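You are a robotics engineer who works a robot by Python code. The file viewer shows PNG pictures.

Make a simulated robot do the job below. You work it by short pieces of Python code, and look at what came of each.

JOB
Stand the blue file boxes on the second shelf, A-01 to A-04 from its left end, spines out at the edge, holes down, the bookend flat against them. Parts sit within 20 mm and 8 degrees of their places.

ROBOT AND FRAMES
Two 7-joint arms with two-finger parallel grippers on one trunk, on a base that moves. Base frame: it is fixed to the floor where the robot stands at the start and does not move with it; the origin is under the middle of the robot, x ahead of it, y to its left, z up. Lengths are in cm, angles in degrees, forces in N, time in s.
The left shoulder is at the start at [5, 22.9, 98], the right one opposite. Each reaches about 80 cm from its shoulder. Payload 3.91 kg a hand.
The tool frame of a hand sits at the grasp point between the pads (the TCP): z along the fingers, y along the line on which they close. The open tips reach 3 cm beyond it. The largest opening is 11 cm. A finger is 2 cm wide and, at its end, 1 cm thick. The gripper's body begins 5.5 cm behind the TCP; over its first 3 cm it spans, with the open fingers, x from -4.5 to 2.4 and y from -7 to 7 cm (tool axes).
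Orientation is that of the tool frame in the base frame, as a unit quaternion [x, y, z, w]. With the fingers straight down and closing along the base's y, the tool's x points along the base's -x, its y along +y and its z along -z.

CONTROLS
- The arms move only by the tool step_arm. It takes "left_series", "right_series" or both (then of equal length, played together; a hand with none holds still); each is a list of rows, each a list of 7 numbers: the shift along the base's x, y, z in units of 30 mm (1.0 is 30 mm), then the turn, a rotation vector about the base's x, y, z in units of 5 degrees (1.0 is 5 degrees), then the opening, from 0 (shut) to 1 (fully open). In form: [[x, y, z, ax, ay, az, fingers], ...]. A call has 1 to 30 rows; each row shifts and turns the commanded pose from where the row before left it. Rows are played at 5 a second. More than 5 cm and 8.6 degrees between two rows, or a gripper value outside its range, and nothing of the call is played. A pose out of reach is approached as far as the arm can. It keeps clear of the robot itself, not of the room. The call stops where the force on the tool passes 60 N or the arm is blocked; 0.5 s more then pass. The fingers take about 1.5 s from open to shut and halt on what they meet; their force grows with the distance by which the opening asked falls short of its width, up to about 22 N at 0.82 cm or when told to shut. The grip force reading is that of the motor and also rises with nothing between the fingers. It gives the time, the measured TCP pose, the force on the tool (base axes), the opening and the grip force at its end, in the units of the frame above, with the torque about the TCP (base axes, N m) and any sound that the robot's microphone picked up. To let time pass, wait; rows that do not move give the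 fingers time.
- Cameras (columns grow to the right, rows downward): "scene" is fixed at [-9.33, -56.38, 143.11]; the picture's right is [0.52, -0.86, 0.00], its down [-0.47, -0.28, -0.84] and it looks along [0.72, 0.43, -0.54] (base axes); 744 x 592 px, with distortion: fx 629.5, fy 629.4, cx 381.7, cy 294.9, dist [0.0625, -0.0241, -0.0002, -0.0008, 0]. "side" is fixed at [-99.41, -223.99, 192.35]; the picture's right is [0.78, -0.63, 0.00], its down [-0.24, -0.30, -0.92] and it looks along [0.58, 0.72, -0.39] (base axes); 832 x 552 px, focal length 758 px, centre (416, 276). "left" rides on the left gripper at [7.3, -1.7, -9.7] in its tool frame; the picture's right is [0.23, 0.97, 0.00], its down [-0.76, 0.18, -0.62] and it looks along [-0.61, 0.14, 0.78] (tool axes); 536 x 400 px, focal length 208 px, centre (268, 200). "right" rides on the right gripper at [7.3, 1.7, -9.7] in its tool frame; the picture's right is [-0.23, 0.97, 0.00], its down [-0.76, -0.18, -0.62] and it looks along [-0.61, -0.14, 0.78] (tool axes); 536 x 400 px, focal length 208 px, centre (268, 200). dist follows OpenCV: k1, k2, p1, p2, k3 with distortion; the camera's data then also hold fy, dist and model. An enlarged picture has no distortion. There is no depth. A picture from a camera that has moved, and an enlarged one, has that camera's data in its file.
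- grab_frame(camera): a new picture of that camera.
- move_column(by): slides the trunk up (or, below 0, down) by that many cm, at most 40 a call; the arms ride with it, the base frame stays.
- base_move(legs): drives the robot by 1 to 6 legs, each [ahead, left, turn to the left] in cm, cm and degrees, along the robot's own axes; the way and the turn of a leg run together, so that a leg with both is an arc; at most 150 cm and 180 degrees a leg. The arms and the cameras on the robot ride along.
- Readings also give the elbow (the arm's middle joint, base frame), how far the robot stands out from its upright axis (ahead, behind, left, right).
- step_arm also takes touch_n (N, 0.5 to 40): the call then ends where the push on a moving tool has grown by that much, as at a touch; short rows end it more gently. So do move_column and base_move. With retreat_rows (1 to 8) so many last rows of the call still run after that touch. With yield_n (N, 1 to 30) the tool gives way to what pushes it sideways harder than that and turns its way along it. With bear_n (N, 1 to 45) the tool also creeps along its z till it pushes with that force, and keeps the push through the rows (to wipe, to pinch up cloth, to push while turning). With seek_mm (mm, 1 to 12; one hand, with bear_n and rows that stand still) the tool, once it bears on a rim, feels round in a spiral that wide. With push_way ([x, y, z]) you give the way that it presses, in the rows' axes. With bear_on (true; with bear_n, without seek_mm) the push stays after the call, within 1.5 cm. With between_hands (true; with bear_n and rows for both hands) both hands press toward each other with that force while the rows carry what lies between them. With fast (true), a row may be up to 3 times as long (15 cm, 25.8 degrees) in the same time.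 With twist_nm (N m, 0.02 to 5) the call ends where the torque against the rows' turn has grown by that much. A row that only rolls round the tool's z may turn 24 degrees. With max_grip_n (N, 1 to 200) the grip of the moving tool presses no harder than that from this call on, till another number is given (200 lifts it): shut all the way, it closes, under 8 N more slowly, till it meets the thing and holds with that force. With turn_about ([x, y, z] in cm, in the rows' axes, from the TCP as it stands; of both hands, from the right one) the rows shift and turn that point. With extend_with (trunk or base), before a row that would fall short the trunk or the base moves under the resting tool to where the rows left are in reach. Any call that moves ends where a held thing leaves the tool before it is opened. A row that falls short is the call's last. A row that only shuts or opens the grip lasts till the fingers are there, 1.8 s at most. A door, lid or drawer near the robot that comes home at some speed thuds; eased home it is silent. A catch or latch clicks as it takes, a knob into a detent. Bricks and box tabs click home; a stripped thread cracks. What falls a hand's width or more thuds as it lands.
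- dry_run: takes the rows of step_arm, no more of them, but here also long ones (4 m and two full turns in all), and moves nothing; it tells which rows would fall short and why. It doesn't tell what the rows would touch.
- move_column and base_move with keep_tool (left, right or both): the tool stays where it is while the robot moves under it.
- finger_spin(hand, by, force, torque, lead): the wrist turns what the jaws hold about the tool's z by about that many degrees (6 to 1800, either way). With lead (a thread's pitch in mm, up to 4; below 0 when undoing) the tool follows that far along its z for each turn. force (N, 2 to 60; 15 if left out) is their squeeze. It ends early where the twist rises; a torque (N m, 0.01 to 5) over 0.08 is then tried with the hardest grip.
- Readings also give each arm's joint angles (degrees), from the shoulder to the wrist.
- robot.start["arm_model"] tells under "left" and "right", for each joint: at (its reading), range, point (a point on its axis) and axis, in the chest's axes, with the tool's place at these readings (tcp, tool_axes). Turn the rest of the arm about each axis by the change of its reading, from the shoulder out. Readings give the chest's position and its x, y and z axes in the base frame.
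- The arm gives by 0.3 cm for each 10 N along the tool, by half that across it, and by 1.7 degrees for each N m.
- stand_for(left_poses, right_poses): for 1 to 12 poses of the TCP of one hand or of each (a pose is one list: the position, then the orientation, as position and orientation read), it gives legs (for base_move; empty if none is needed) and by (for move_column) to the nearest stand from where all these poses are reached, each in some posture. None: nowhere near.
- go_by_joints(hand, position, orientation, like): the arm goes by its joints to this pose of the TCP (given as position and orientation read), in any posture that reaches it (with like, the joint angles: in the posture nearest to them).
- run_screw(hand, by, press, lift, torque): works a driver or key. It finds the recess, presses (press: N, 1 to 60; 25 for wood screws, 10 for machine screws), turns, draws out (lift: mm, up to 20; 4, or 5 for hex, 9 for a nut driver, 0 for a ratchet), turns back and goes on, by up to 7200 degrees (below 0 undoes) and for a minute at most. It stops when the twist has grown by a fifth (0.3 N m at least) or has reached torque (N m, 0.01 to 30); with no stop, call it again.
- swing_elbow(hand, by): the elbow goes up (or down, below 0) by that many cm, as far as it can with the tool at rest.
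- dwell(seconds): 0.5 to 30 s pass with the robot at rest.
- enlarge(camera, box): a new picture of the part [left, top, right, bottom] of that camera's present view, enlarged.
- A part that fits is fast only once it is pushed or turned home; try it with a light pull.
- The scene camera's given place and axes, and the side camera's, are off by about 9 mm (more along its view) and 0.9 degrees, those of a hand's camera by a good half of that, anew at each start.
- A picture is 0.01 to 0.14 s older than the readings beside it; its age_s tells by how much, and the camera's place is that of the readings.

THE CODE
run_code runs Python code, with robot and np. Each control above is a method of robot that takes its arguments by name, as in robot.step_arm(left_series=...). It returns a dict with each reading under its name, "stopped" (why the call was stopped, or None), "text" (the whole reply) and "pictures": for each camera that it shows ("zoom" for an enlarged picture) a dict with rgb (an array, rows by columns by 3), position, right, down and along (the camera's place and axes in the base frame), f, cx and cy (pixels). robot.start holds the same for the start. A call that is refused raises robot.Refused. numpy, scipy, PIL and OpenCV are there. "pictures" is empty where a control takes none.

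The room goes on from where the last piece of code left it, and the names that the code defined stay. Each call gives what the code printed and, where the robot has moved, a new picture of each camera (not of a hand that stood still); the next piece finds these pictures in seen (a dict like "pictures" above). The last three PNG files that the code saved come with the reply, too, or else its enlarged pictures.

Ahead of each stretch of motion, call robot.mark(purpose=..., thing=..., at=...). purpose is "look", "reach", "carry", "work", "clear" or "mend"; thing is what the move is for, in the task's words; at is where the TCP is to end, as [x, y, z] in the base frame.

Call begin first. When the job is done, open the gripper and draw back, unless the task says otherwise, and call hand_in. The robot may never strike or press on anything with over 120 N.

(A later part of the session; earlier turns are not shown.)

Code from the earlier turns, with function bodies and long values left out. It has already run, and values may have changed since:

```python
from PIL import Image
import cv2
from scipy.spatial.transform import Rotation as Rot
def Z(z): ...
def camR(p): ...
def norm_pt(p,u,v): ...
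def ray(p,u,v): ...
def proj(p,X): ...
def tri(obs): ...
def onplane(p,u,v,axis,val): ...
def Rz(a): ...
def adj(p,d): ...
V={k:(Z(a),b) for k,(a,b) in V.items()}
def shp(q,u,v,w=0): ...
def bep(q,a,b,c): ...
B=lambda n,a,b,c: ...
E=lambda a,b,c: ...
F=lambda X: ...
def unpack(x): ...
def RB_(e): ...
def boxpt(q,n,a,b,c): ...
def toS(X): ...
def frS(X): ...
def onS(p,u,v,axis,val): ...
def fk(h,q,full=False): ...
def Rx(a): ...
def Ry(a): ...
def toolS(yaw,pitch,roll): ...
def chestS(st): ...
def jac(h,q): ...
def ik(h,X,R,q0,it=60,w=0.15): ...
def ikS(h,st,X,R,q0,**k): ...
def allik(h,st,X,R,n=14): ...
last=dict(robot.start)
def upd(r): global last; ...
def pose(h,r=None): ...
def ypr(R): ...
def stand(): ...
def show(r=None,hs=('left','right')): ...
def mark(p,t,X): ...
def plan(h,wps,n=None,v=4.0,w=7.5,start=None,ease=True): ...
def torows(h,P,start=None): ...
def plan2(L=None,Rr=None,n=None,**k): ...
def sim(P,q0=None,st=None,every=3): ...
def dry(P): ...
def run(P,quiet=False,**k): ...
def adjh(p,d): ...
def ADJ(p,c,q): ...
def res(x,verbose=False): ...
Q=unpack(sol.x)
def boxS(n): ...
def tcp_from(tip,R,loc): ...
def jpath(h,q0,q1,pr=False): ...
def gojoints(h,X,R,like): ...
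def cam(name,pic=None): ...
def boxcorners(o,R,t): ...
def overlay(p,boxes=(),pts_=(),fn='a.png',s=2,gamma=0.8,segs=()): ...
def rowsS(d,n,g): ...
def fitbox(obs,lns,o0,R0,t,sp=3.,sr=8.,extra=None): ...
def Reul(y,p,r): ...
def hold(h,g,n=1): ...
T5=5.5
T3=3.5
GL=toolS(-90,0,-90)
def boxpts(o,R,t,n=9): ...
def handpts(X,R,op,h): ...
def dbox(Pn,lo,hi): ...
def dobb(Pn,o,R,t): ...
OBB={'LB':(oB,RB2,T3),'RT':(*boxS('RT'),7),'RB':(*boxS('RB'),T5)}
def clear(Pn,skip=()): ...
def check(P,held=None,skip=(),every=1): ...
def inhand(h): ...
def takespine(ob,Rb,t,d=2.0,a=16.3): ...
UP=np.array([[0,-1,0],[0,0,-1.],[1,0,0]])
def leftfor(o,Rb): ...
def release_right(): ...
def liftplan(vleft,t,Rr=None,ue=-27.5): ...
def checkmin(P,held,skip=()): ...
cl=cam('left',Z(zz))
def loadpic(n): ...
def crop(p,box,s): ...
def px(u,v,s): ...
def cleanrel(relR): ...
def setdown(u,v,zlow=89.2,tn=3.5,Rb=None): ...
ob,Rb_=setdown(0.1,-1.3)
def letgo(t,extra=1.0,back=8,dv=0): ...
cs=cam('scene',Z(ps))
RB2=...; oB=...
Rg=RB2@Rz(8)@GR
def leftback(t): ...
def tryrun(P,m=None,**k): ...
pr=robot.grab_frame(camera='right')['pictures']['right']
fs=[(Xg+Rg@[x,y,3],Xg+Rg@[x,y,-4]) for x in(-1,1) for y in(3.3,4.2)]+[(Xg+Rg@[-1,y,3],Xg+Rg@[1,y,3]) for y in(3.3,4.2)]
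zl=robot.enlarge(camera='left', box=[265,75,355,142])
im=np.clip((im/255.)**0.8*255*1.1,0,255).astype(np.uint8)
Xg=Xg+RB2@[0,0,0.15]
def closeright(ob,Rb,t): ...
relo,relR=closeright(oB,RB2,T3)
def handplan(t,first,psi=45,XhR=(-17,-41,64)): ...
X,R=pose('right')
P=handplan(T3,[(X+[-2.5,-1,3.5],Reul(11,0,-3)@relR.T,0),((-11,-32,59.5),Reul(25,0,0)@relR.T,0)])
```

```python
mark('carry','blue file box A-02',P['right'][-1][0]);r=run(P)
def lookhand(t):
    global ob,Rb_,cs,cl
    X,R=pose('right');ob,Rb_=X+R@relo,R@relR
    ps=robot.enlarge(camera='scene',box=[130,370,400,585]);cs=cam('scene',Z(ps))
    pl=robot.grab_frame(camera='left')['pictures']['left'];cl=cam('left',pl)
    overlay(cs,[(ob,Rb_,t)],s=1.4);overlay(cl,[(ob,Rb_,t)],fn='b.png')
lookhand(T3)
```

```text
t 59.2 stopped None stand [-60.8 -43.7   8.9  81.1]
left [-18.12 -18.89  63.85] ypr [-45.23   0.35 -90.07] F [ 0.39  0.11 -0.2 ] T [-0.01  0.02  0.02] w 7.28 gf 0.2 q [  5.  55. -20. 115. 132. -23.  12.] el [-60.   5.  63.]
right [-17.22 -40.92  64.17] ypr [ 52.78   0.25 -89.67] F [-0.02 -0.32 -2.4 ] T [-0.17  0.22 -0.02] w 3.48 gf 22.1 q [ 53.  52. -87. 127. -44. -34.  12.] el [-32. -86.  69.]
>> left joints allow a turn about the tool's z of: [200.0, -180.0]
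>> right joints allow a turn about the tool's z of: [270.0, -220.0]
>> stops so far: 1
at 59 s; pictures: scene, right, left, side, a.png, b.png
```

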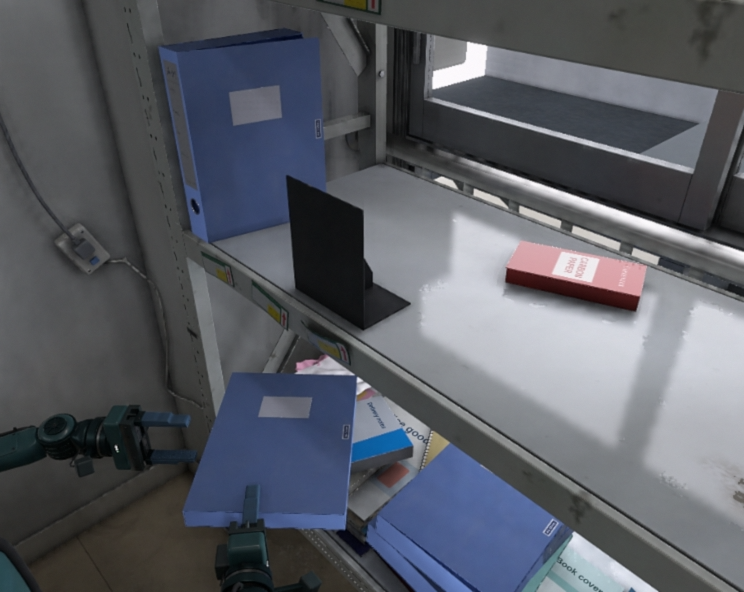

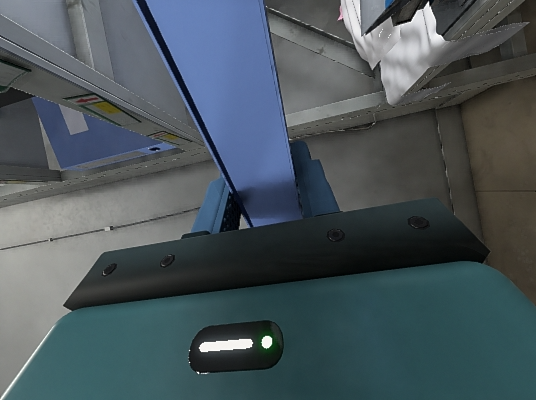

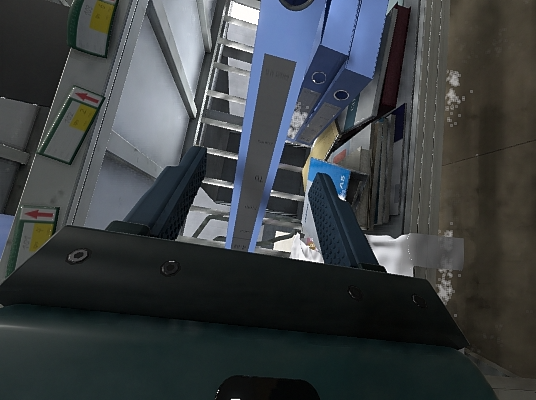

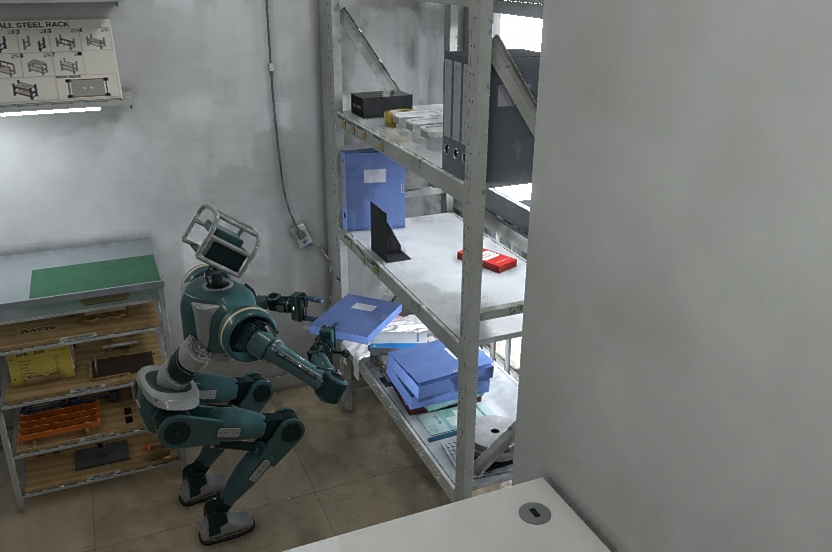

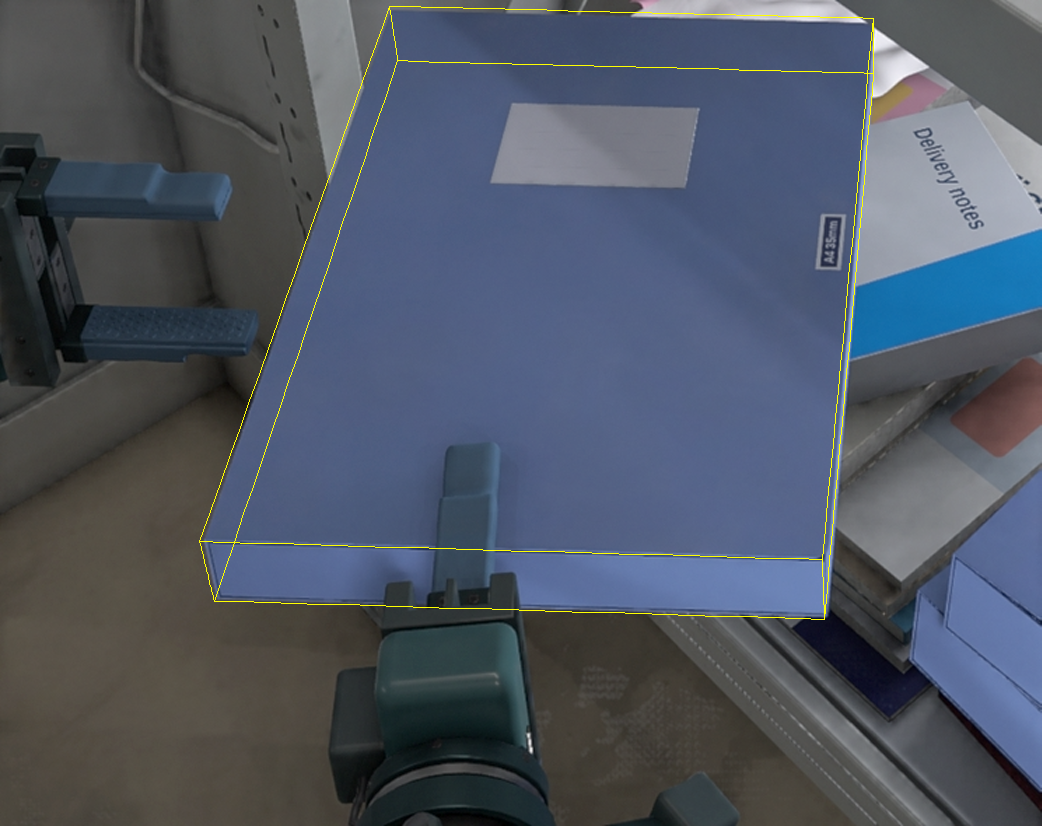

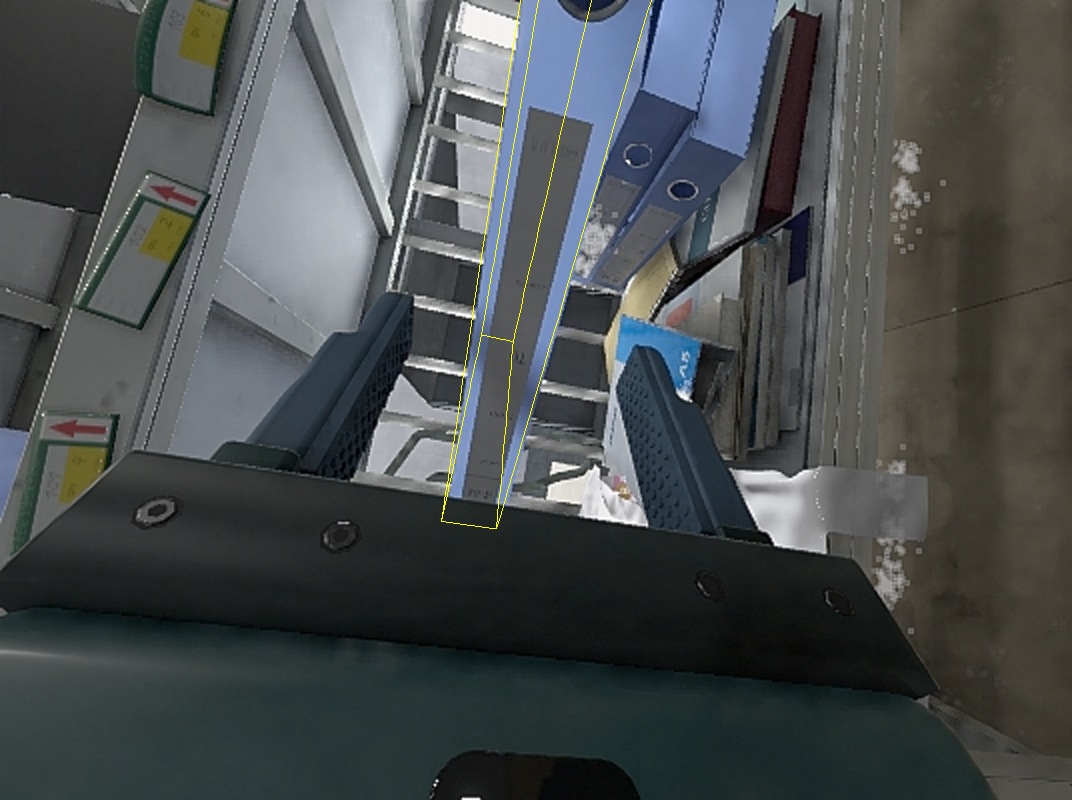

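```python
zl=robot.enlarge(camera='left', box=[200,200,290,267])
im=cv2.rotate(Z(zl)['rgb'],cv2.ROTATE_180)
Image.fromarray(np.clip((im/255.)**0.7*255*1.2,0,255).astype(np.uint8)[40:240,180:400]).resize((880,1000),Image.LANCZOS).save('a.png')
ob2,Rb2=fitbox([(cs,1.4,(200,542),(0,0,1)),(cs,1.4,(214,601),(0,0,0)),(cs,1.4,(827,618),(0,1,0)),(cs,1.4,(392,10),(1,0,1)),(cs,1.4,(873,23),(1,1,1))],
 [(cl,2,(519,0),(0,0,1),(1,0,1)),(cl,2,(447,497),(0,0,1),(1,0,1)),(cl,2,(652,0),(0,0,0),(1,0,0)),(cl,2,(505,503),(0,0,0),(1,0,0))],ob,Rb_,T3,extra=inhand('right')(T3))
print((ob2-ob)@Rb_)
zl=robot.enlarge(camera='left', box=[280,0,440,170]);Image.fromarray(np.clip((Z(zl)['rgb']/255.)**0.65*255,0,255).astype(np.uint8)).resize((1072,800),Image.LANCZOS).save('b.png');zRS=cam('left',Z(zl))
```

```text
o [-25.16 -34.95  62.52] ypr [44.85  0.73  0.3 ] res [ 0.4 -0.4  0.5  0.3 -0.8  0.9 -0.9 -0.3  0.5 -0.7  0.4  0.3 -0.5  0.6 -0.3 -0.7  0.7  0. ]
[-0.08 -0.07  0.05]
at 59 s; pictures: a.png, b.png
```

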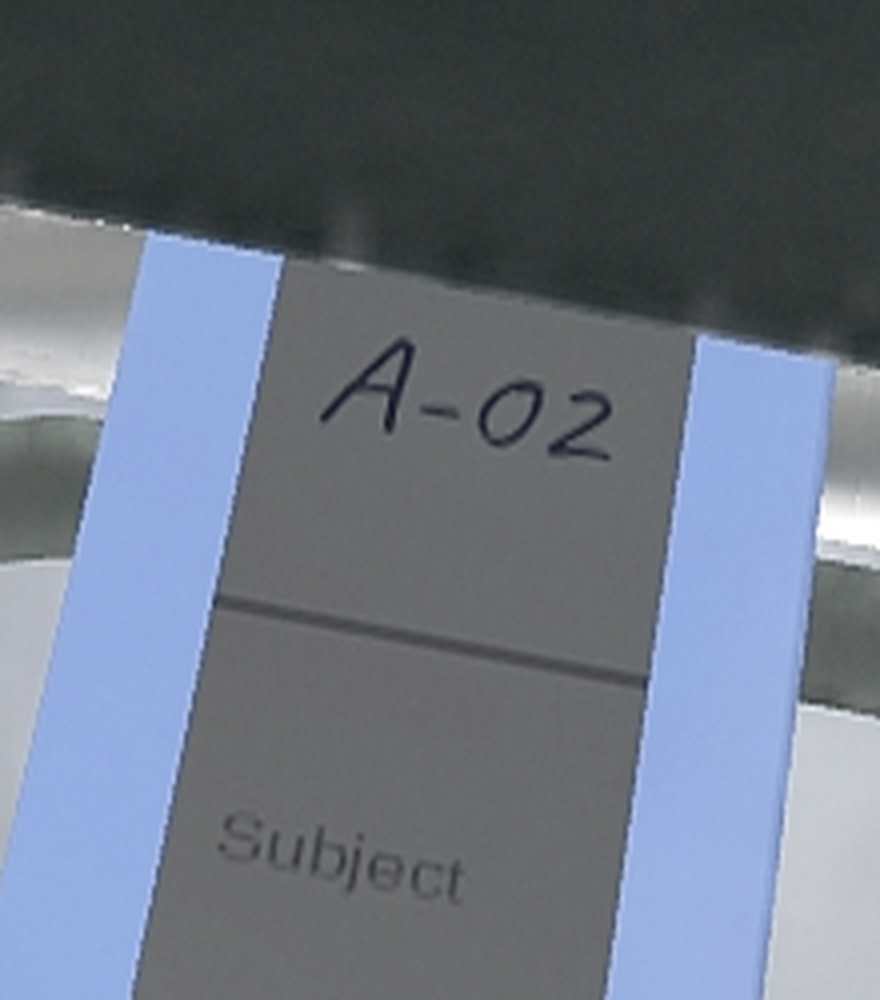

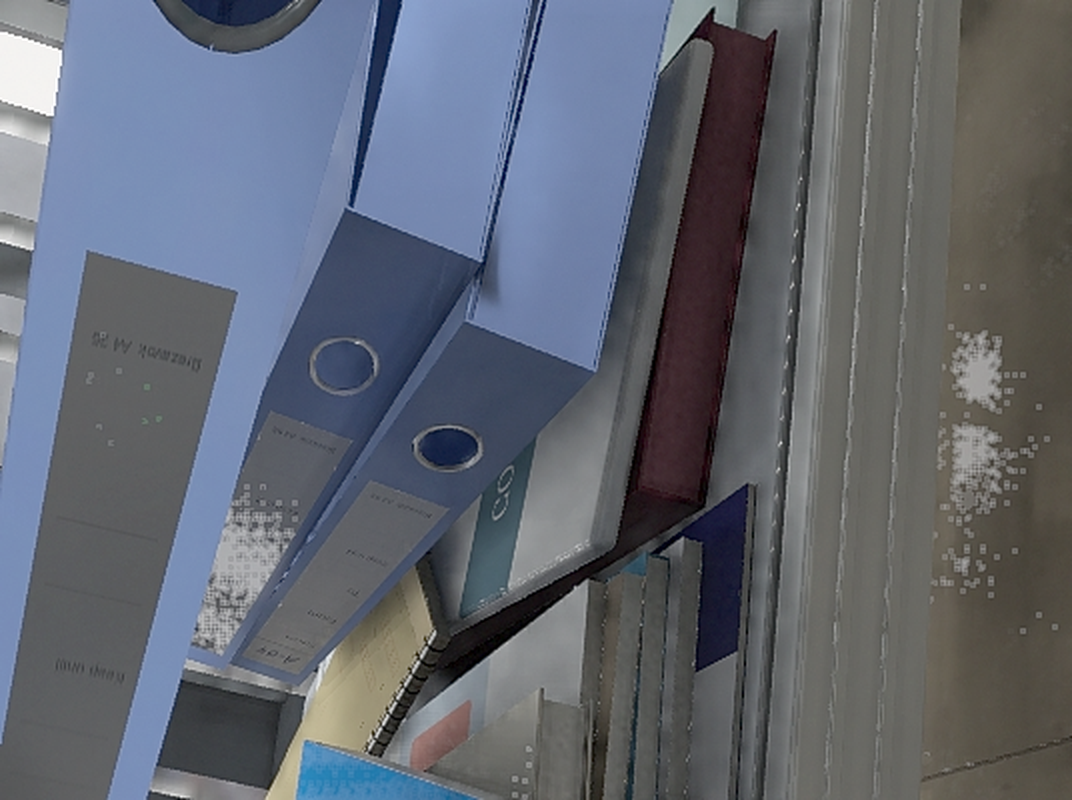

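```python
reloL,relRL=takespine(ob2,Rb2,T3);relRL=cleanrel(relRL);reloL[1]=T3/2;print(reloL)
assert 3.2<last['left_grip_width']<3.8
r=release_right()
def liftcheck(vleft,t,Rr=None):
    P=liftplan(vleft,t,Rr=Rr);checkmin(P,('left',reloL,relRL,t));X,R=pose('right')
    RP=P.get('right',[(X,R,0.8)]*len(P['left']))
    dd=[float(round(dobb(handpts(xr,rr,g_*11,'right'),x+r_@reloL,r_@relRL,t),1)) for (x,r_,g),(xr,rr,g_) in zip(P['left'],RP)];print(dd[:10])
    Xb,Rb_=leftfor(np.array([0,vleft,91.0]),UP);e=P['left'][-1]
    P2={'left':P['left']+plan('left',[(Xb,Rb_,0)],start=e[:2],v=4.5)}
    sim(P2,every=6);dry({'left':P2['left'][:30]});return P
P=liftcheck(-8.0,T3)
```

```text
t 61.6 stopped None stand [-60.9 -43.7   8.9  81. ]
left [-12.12 -24.7   64.07] ypr [-45.15   0.3  -90.51] F [ 0.87 -0.9   0.8 ] T [-0.    0.01  0.02] w 3.45 gf 21.7 q [ 28.  49. -43. 108. 123. -13.  22.] el [-52.   4.  63.]
>> left joints allow a turn about the tool's z of: [210.0, -180.0]
>> stops so far: 1
[16.45  1.75 -1.92]
t 63.8 stopped None stand [-60.7 -43.7   8.9  80.9]
right [-21.12 -46.18  63.87] ypr [ 53.    -0.4  -89.89] F [-1.03  1.48  0.2 ] T [ 0.02  0.01 -0.02] w 8.79 gf 0.0 q [ 46.  64. -87. 136. -56. -33.  20.] el [-37. -90.  70.]
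>> right joints allow a turn about the tool's z of: [300.0, -210.0]
>> stops so far: 1
box ('tags', 2.1) hand ('head', 14.2)
[2.5, 1.9, 1.8, 1.7, 2.1, 3.3, 4.4, 5.6, 7.0, 8.3]
left 5 [-22.2  -16.07  65.54] [ -9.  44.   5. 120. 117. -41. -13.] err 0.00 el [-64.   1.  59.] wr [-35.  -2.  65.]
left 11 [-26.   -12.83  73.23] [ -7.  37.  25. 126. 112. -60. -34.] err 0.00 el [-63.  -1.  57.] wr [-39.   1.  73.]
left 17 [-27.3  -10.33  97.78] [ 21.  76.  30. 132.  91. -50.  19.] err 0.00 el [-60.  10.  75.] wr [-45.  -3.  98.]
left 23 [-19.69  -9.75 108.71] [  6. 124.  35. 115.  73. -36.  63.] err 0.00 el [-63.   4.  99.] wr [-39. -10. 109.]
left 29 [  1.92  -9.75 107.45] [-35. 146.  48.  74.  66. -19.  66.] err 0.00 el [-46.  -2. 102.] wr [-17. -10. 107.]
every row is in reach
at 64 s; pictures: scene, right, left, side
```

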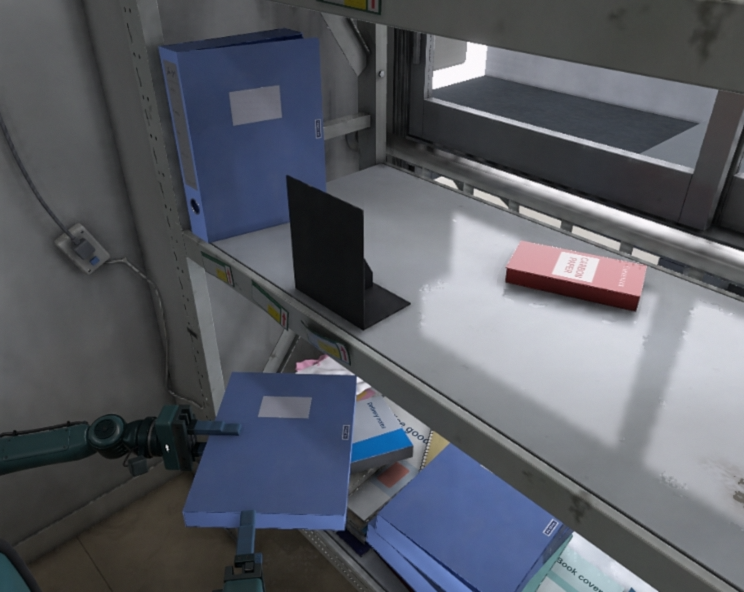

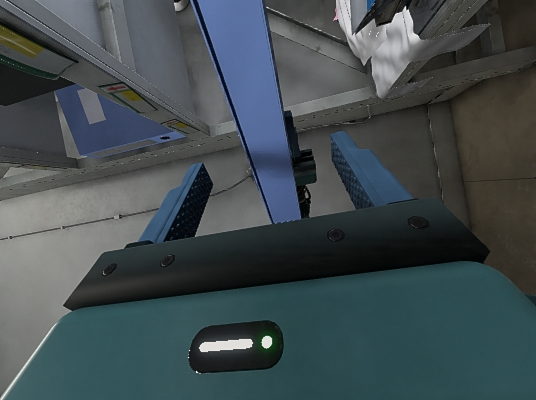

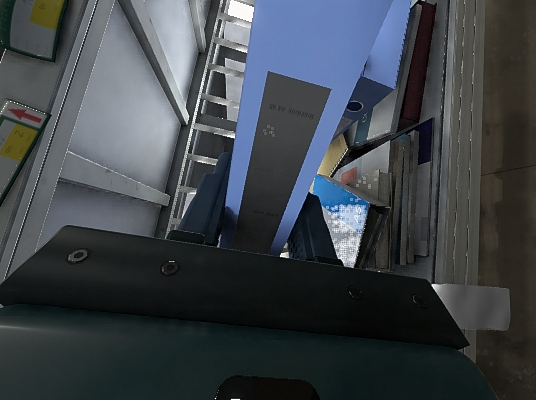

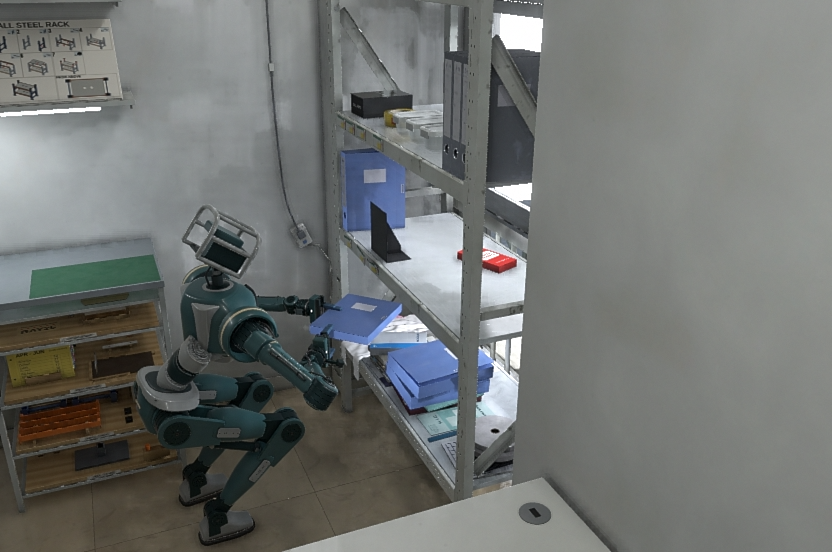

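```python
Cc={k:ADJ(p,c,Q) for k,(p,c) in V.items()}
oRT,RRT=fitbox([(Cc['zc'],1,(211,203),(0,0,1)),(Cc['zc'],1,(199,295),(0,0,0)),(Cc['zf'],1,(375,341),(0,0,1)),(Cc['z9'],1,(316,457),(0,1,0)),(Cc['z9'],1,(659,357),(1,1,0)),(zRS,2,(347,207),(0,0,1)),(zRS,2,(479,262),(0,0,0)),(zRS,2,(226,668),(1,0,0))],[(Cc['z2'],1,(275,169),(0,0,1),(1,0,1)),(zRS,2,(529,0),(0,0,0),(0,1,0))],*boxS('RT'),T5)
oRB,RRB=fitbox([(Cc['zc'],1,(156,338),(0,0,0)),(Cc['zf'],1,(365,465),(0,0,0)),(Cc['z9'],1,(281,502),(0,1,0)),(Cc['z9'],1,(641,422),(1,1,0)),(zRS,2,(464,320),(0,0,1)),(zRS,2,(596,371),(0,0,0)),(zRS,2,(303,683),(1,0,0))],[(zRS,2,(673,0),(0,0,0),(0,1,0))],*boxS('RB'),T5)
OBB['RT']=(oRT,RRT,6.5);OBB['RB']=(oRB,RRB,T5)
print((boxcorners(oRB,RRB,T5)[1::2]-oRT)@RRT)
Rd=RRT@toolS(0,68,-90)
tip=oRT+RRT@[8.2,-11.8,5.65];Xd=tcp_from(tip,Rd,[0,-5.5,3]);print('tip',tip,'Xd',Xd,'low',Xd+Rd@[0,5.5,3],(Xd+Rd@[0,5.5,3]-oRB)@RRB)
P=liftplan(-8.0,T3,Rr=[((-16,-56,66),toolS(25,30,-90),1),(Xd+[-5,0,6],RRT@toolS(0,62,-90),1)])
checkmin(P,('left',reloL,relRL,T3));check({'right':P['right']},every=3)
print([float(round(dobb(handpts(xr,rr,g_*11,'right'),x+r_@reloL,r_@relRL,T3),1)) for (x,r_,g),(xr,rr,g_) in zip(P['left'],P['right'])])
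sim({'right':P['right']},every=5);d=dry(P)
```

```text
o [  0.47 -48.92  50.8 ] ypr [6.21 0.1  5.77] res [ 0.5 -0.4 -0.1  2.7  0.1 -1.  -0.6  0.2 -0.6 -0.4 -1.4  0.4  0.9  0.2 -1.3  1.6 -0.6 -0.2]
o [  0.88 -46.3   45.52] ypr [0.66 0.75 5.23] res [ 1.   1.4 -0.9 -0.5 -0.7  0.3 -0.6  0.2 -0.4  0.8 -0.2  0.3 -1.9  1.6  1.3]
[[  0.71   2.07  -0.01]
 [ -1.59 -21.52   0.2 ]
 [ 32.36  -1.03  -0.06]
 [ 30.06 -24.61   0.15]]
tip [  9.96 -60.27  55.22] Xd [  3.78 -61.02  55.95] low [ -0.23 -60.96  51.14] [ -1.35 -14.08   6.91]
box ('tags', 2.1) hand ('head', 14.2)
right [0, ('knees', 12.2)] [3, ('chest', 12.4)] [6, ('chest', 12.6)] [9, ('chest', 13.7)] [12, ('chest', 15.7)] [15, ('RT', 12.1)] [18, ('RT', 8.1)] [21, ('RT', 5.7)]
[2.8, 3.3, 3.9, 4.7, 6.3, 8.6, 11.2, 13.7, 16.2, 18.5, 20.7, 22.1, 23.6, 24.7, 26.3, 28.9, 32.1, 35.9, 39.7, 43.5, 47.5, 49.5]
right 4 [-20.05 -50.75  65.45] [ 51.  72. -82. 144. -21. -42.  -2.] err 1.44 el [-39. -93.  74.] wr [-33. -63.  69.]
right 5 [-19.57 -51.67  65.63] [ 52.  73. -81. 144. -13. -44.  -5.] err 2.28 el [-39. -93.  74.] wr [-33. -64.  70.]
right 6 [-19.03 -52.54  65.77] [ 53.  73. -79. 144.  -6. -47.  -9.] err 2.77 el [-39. -93.  75.] wr [-32. -64.  71.]
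right 7 [-18.43 -53.38  65.88] [ 55.  73. -78. 144.   0. -50. -12.] err 2.89 el [-39. -93.  75.] wr [-32. -64.  72.]
right 8 [-17.79 -54.17  65.94] [ 56.  73. -76. 144.   6. -53. -14.] err 2.68 el [-39. -93.  75.] wr [-31. -64.  73.]
right 9 [-17.12 -54.91  65.98] [ 57.  73. -74. 144.  12. -56. -17.] err 2.16 el [-38. -93.  75.] wr [-31. -64.  74.]
right 10 [-16.42 -55.61  66.  ] [ 58.  72. -73. 144.  17. -60. -19.] err 1.38 el [-38. -92.  75.] wr [-31. -63.  75.]
right 14 [-12.44 -58.06  65.43] [ 63.  69. -68. 136.  40. -66. -26.] err 0.00 el [-36. -92.  76.] wr [-26. -63.  78.]
right 19 [ -4.13 -60.48  62.95] [ 68.  58. -67. 110.  59. -73. -38.] err 0.00 el [-31. -88.  75.] wr [-14. -64.  79.]
right 21 [ -1.22 -61.02  61.95] [ 70.  53. -68.  99.  63. -75. -41.] err 0.00 el [-30. -86.  75.] wr [-10. -64.  79.]
right hand would fall short: row 5, 6, 7, 8, 10 (row 5: joint 4 at its end (1 is at the shoulder); short by 0.9 cm and 3.0 degrees; another posture of the arm reaches the last pose; with extend_with the robot looks for a place from which the rows are in reach)
at 64 s; pictures: scene, side
```

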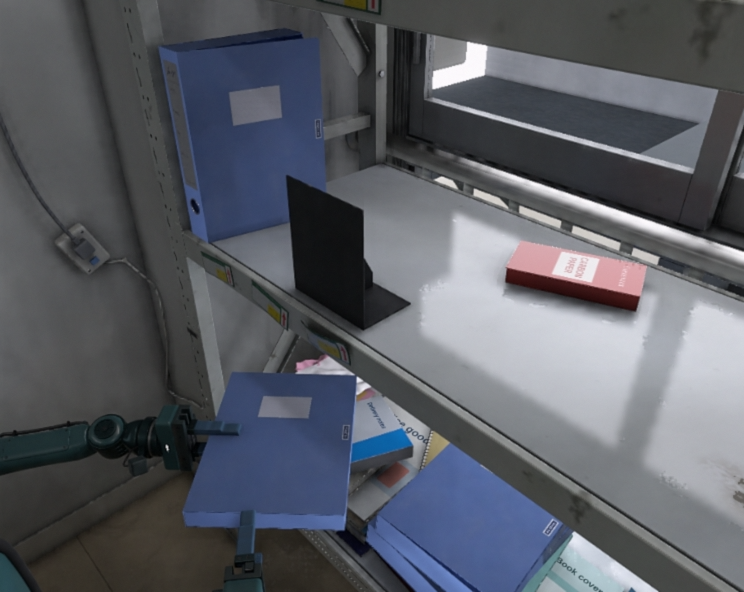

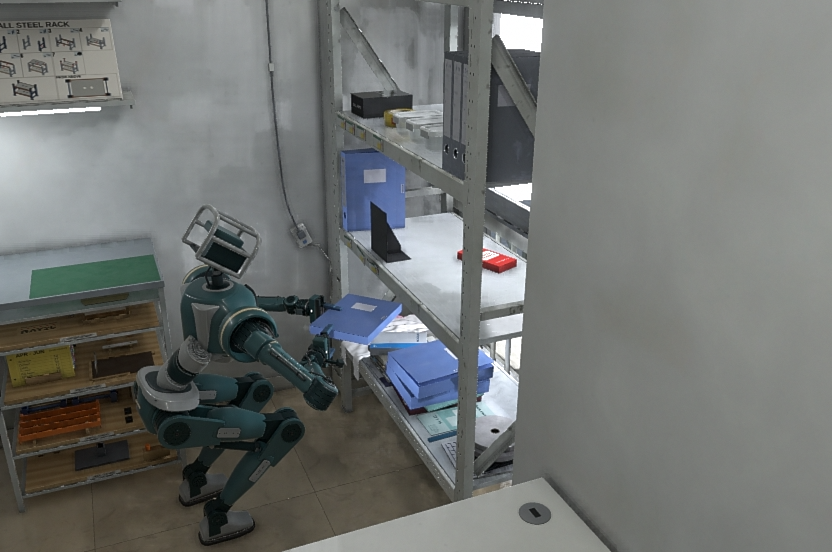

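```python
P=liftplan(-8.0,T3,Rr=[((-15,-53,62),toolS(42,14,-90),1),(Xd+[-3.5,0,3.5],RRT@toolS(0,64,-90),1)])
check({'right':P['right']},every=3)
print([float(round(dobb(handpts(xr,rr,g_*11,'right'),x+r_@reloL,r_@relRL,T3),1)) for (x,r_,g),(xr,rr,g_) in zip(P['left'],P['right'])][:10])
r=tryrun(P,('carry','blue file box A-02',P['left'][-1][0]))
def lookleft(t,box=[0,0,400,330],s=1.4,extra=()):
    global ob,Rb_,cs
    X,R=pose('left');ob,Rb_=X+R@reloL,R@relRL;print('box',ob,Rot.from_matrix(Rb_@UP.T).as_rotvec(degrees=True))
    ps=robot.enlarge(camera='scene',box=box);cs=cam('scene',Z(ps));overlay(cs,[(ob,Rb_,t)]+list(extra),s=s)
lookleft(T3)
```

```text
right [0, ('knees', 11.8)] [3, ('knees', 12.0)] [6, ('RT', 12.9)] [9, ('RT', 9.6)] [12, ('RT', 6.7)] [15, ('RT', 5.0)] [18, ('RT', 3.8)] [21, ('RT', 3.0)]
[2.9, 3.0, 3.7, 5.4, 8.2, 10.8, 13.4, 15.9, 18.4, 20.7]
every row is in reach
t 68.7 stopped None stand [-60.8 -43.7   8.9  81. ]
left [-25.52  -9.74 109.47] ypr [-0.41  0.05 -0.25] F [ 0.56 -0.16 -0.9 ] T [-0.03  0.18 -0.04] w 3.45 gf 22.3 q [ -5. 109.  62. 120.  77. -55.  52.] el [-62.   8.  93.]
right [  0.41 -60.84  59.55] ypr [ 17.38  63.53 -77.38] F [0.1  0.03 0.7 ] T [0.02 0.01 0.01] w 11.0 gf 0.1 q [  95.   51. -105.   93.   76.  -57.  -38.] el [-28. -85.  82.]
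>> left joints allow a turn about the tool's z of: [220.0, -120.0]
>> right joints allow a turn about the tool's z of: [210.0, -130.0]
>> stops so far: 1
box [-27.44  -8.05  93.01] [-0.25  0.05 -0.41]
at 69 s; pictures: scene, right, left, side, a.png
```

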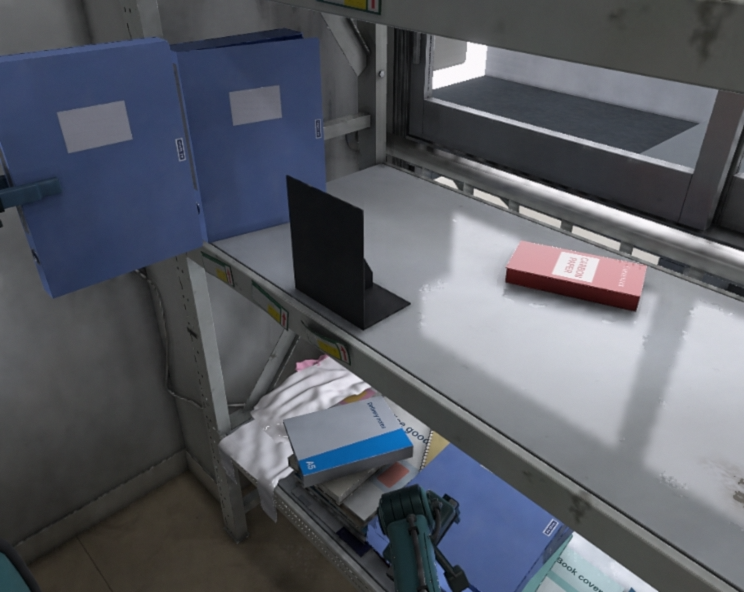

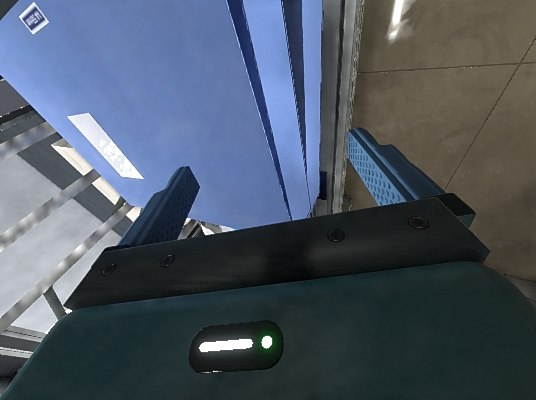

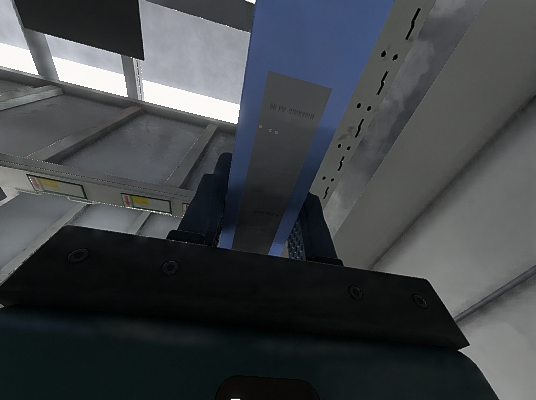

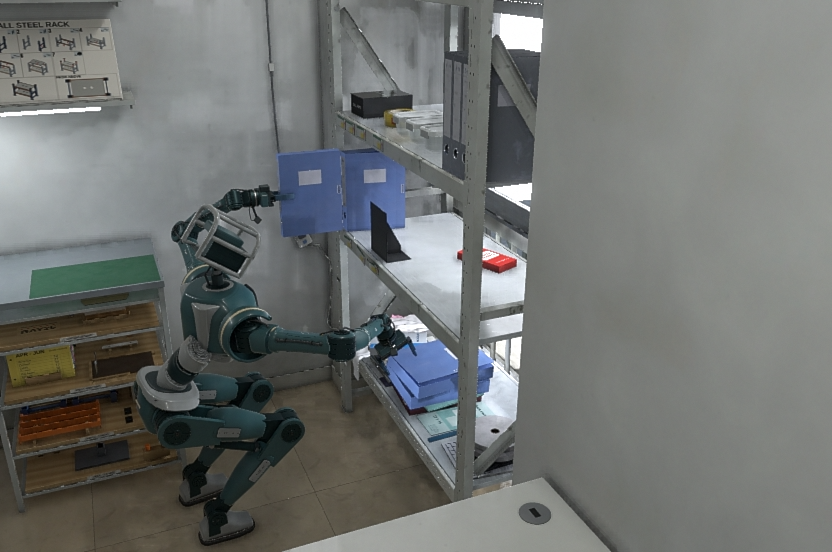

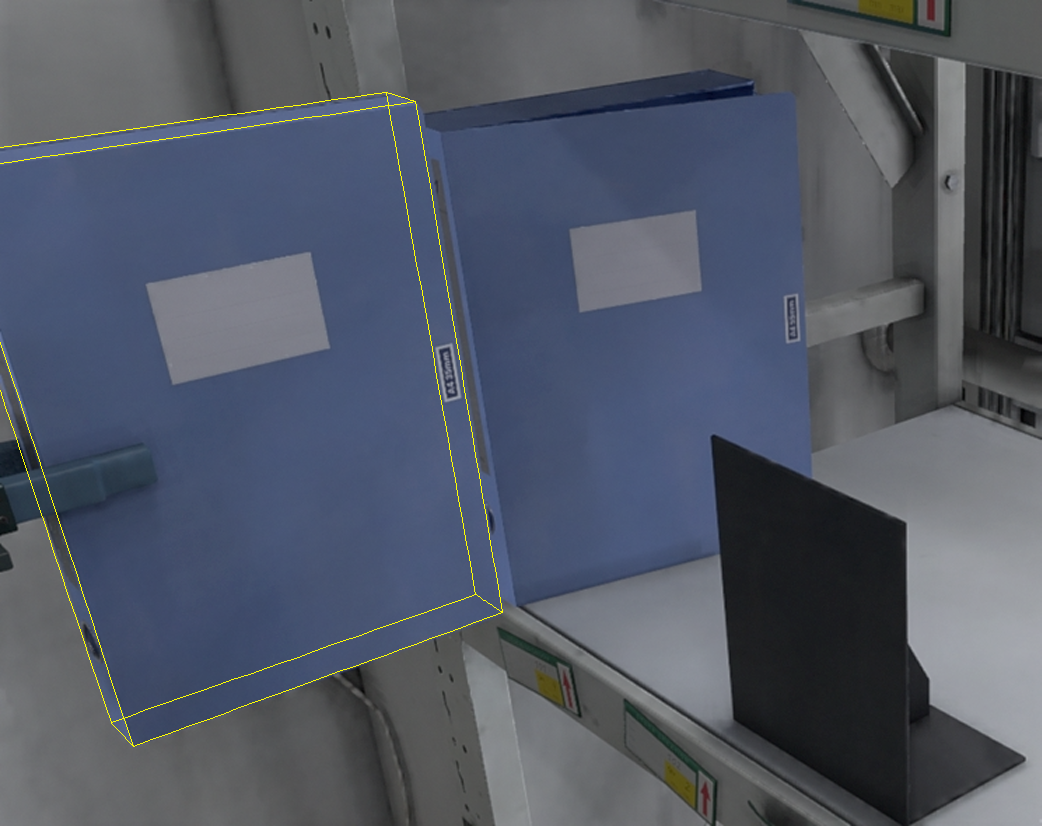

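```python
def LP(u,v,z,Rb=None): 
    X,R=leftfor(np.array([u,v,z]),UP if Rb is None else Rb);return (X,R,0)
P=plan2(L=[LP(-19,-8.2,92.0),LP(-6.8,-8.0,90.8)],v=3)
r=tryrun(P,('carry','blue file box A-02',LP(0,-6.9,90)[0]))
A1=OBB['A1'];lookleft(T3,box=[90,10,400,300],extra=[A1])
```

```text
every row is in reach
t 71.4 stopped None stand [-60.8 -43.8   8.9  81.1]
left [ -5.01  -9.75 107.11] ypr [ 0.16  0.08 -0.01] F [ 0.7   1.23 -2.  ] T [ 0.01  0.2  -0.04] w 3.45 gf 21.7 q [-32. 133.  56.  92.  58. -31.  66.] el [-50.   3. 100.]
>> left joints allow a turn about the tool's z of: [270.0, -120.0]
>> stops so far: 1
box [-6.95 -8.01 90.66] [-0.01  0.09  0.16]
at 71 s; pictures: scene, left, side, a.png
```

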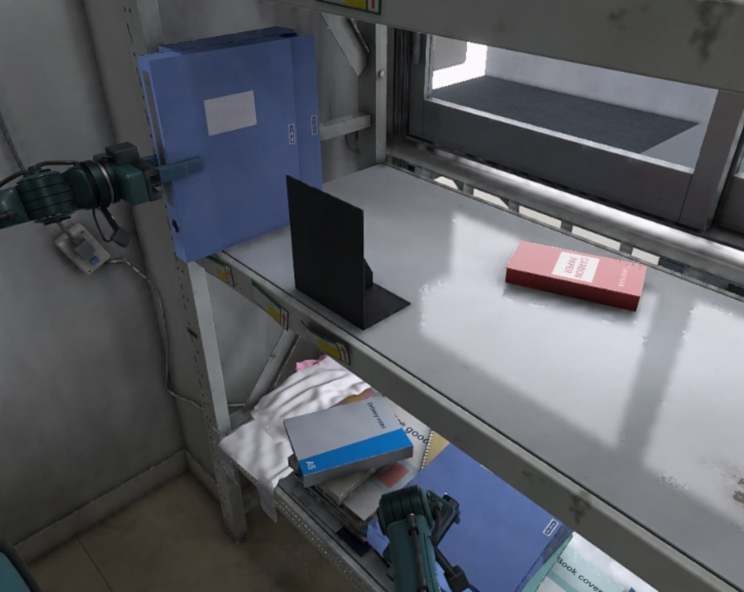

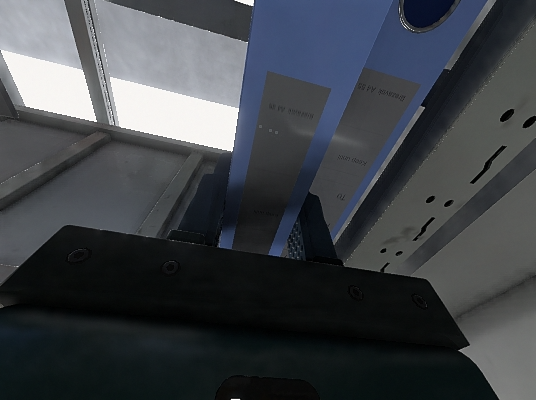

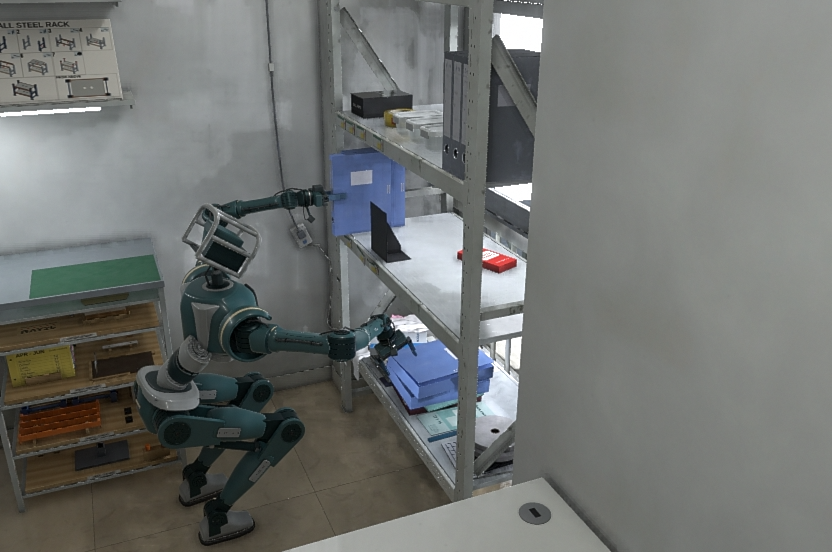

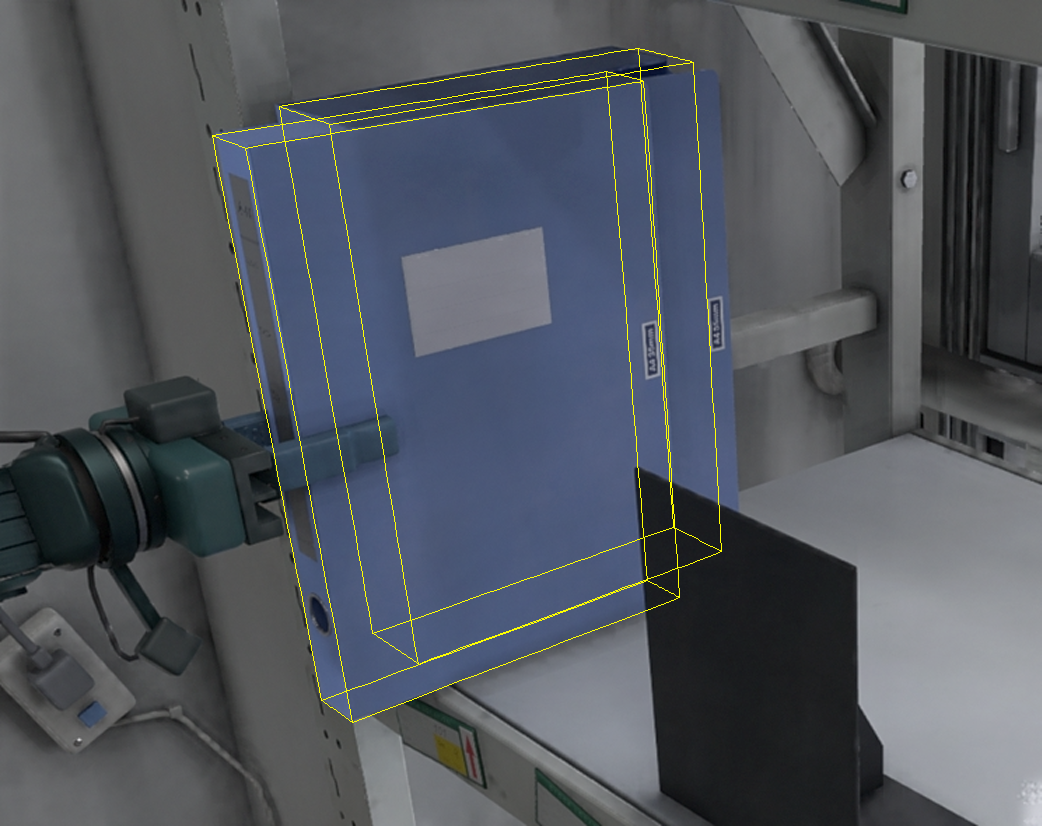

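```python
P=plan2(L=[LP(-6.8,-4.7,90.7)],n=10,ease=False)
mark('work','blue file box A-01',P['left'][-1][0])
r=run(P,touch_n=4)
A1=(np.array([0,0.8,90.0]),UP,T5)
lookleft(T3,box=[90,10,400,300],extra=[A1])
pl=robot.grab_frame(camera='left')['pictures']['left'];overlay(cam('left',pl),[A1,(ob,Rb_,T3)],segs=[((-1.1,.9,90),(-1.1,.9,130))],fn='b.png',gamma=.6)
```

```text
t 73.8 stopped None stand [-60.8 -43.8   8.9  81.1]
left [ -4.66  -6.6  107.16] ypr [-0.25  0.09  0.07] F [-0.19 -0.05 -2.3 ] T [-0.2   0.2  -0.22] w 3.45 gf 21.4 q [-31. 131.  54.  89.  64. -27.  59.] el [-51.   3.  99.]
>> left joints allow a turn about the tool's z of: [270.0, -130.0]
>> stops so far: 1
box [-6.6  -4.82 90.71] [ 0.07  0.1  -0.25]
at 74 s; pictures: scene, left, side, a.png, b.png
```

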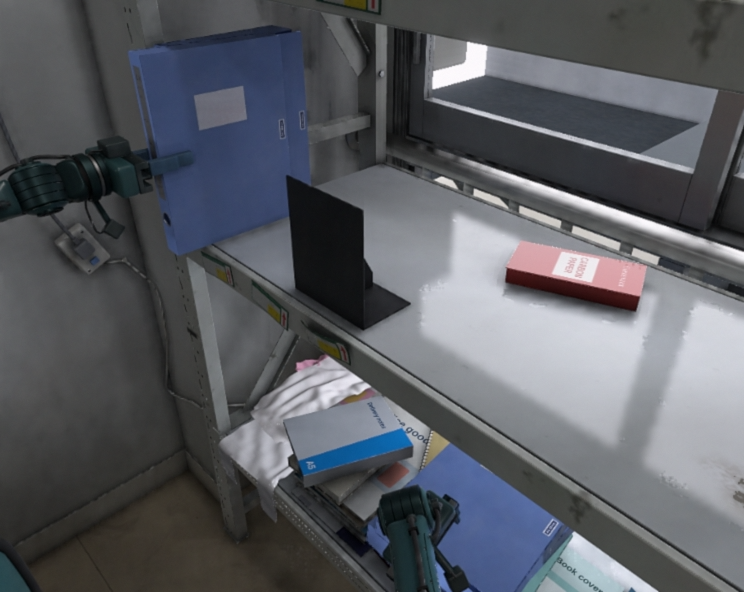

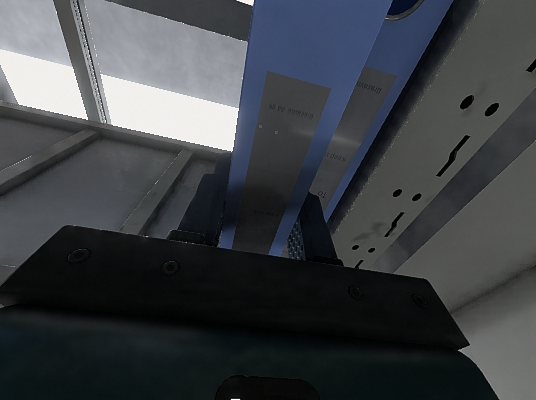

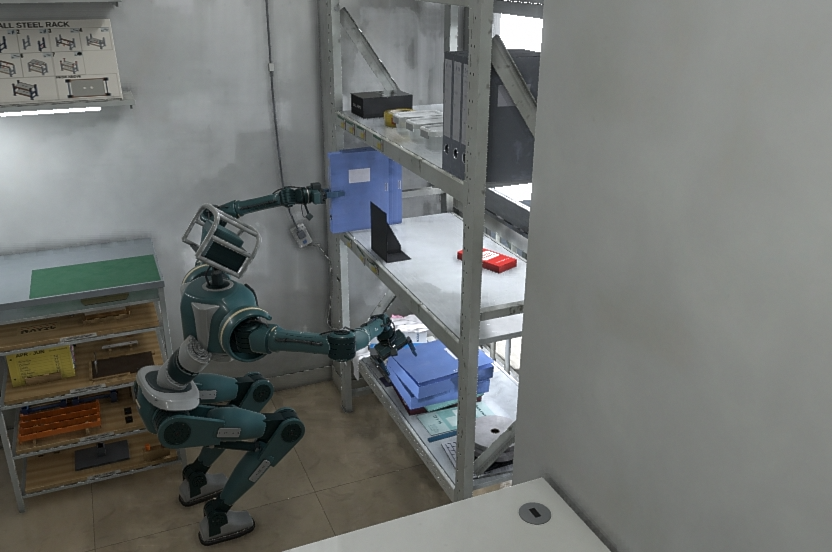

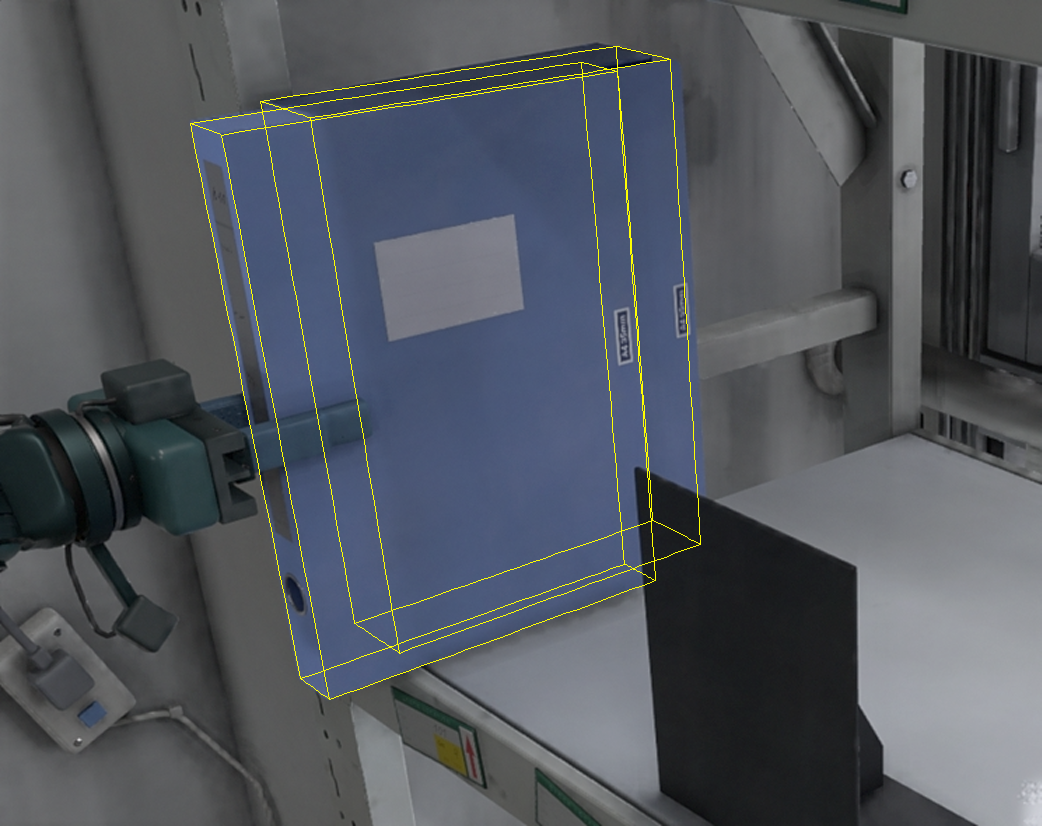

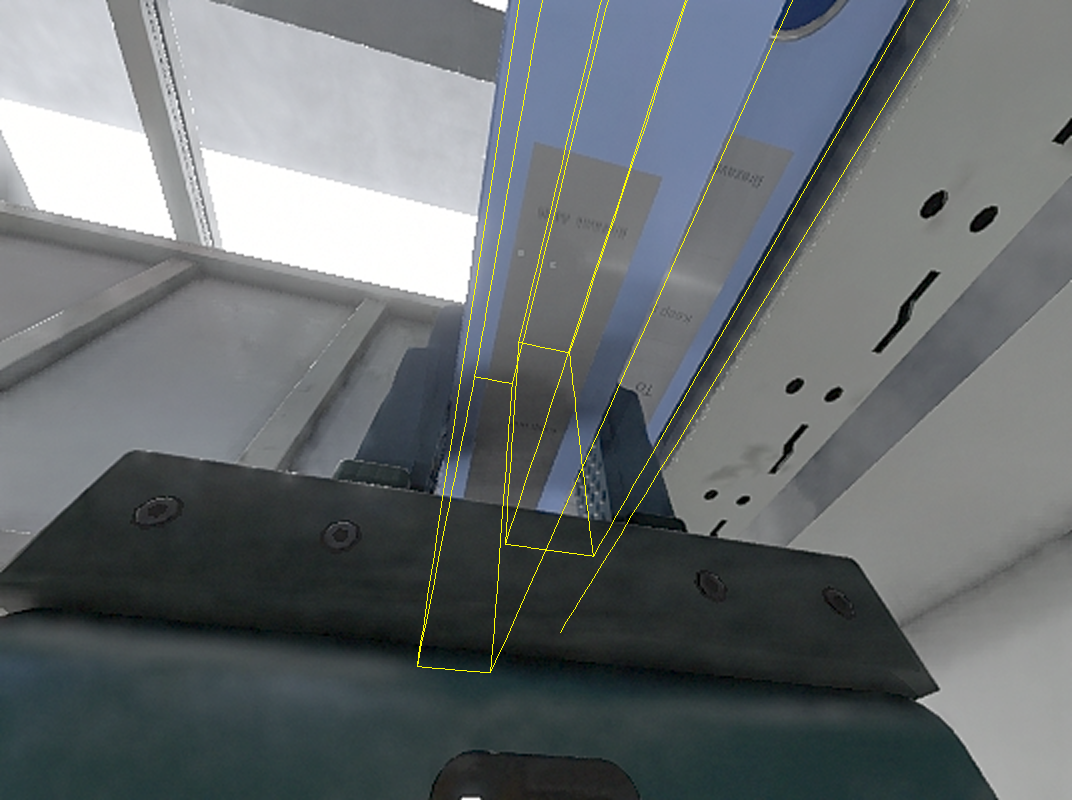

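```python
ps=robot.enlarge(camera='scene',box=[230,10,380,130]);c1=cam('scene',Z(ps));overlay(c1,[A1],s=1.4,gamma=.55)
ps=robot.enlarge(camera='side',box=[320,135,460,245]);c2=cam('side',Z(ps));overlay(c2,[A1],s=1.3,fn='b.png',gamma=.7)
ps=robot.enlarge(camera='scene',box=[270,100,420,220]);c3=cam('scene',Z(ps));overlay(c3,[A1],s=1.4,fn='c.png',gamma=.6)
```

```text
at 74 s; pictures: a.png, b.png, c.png
```

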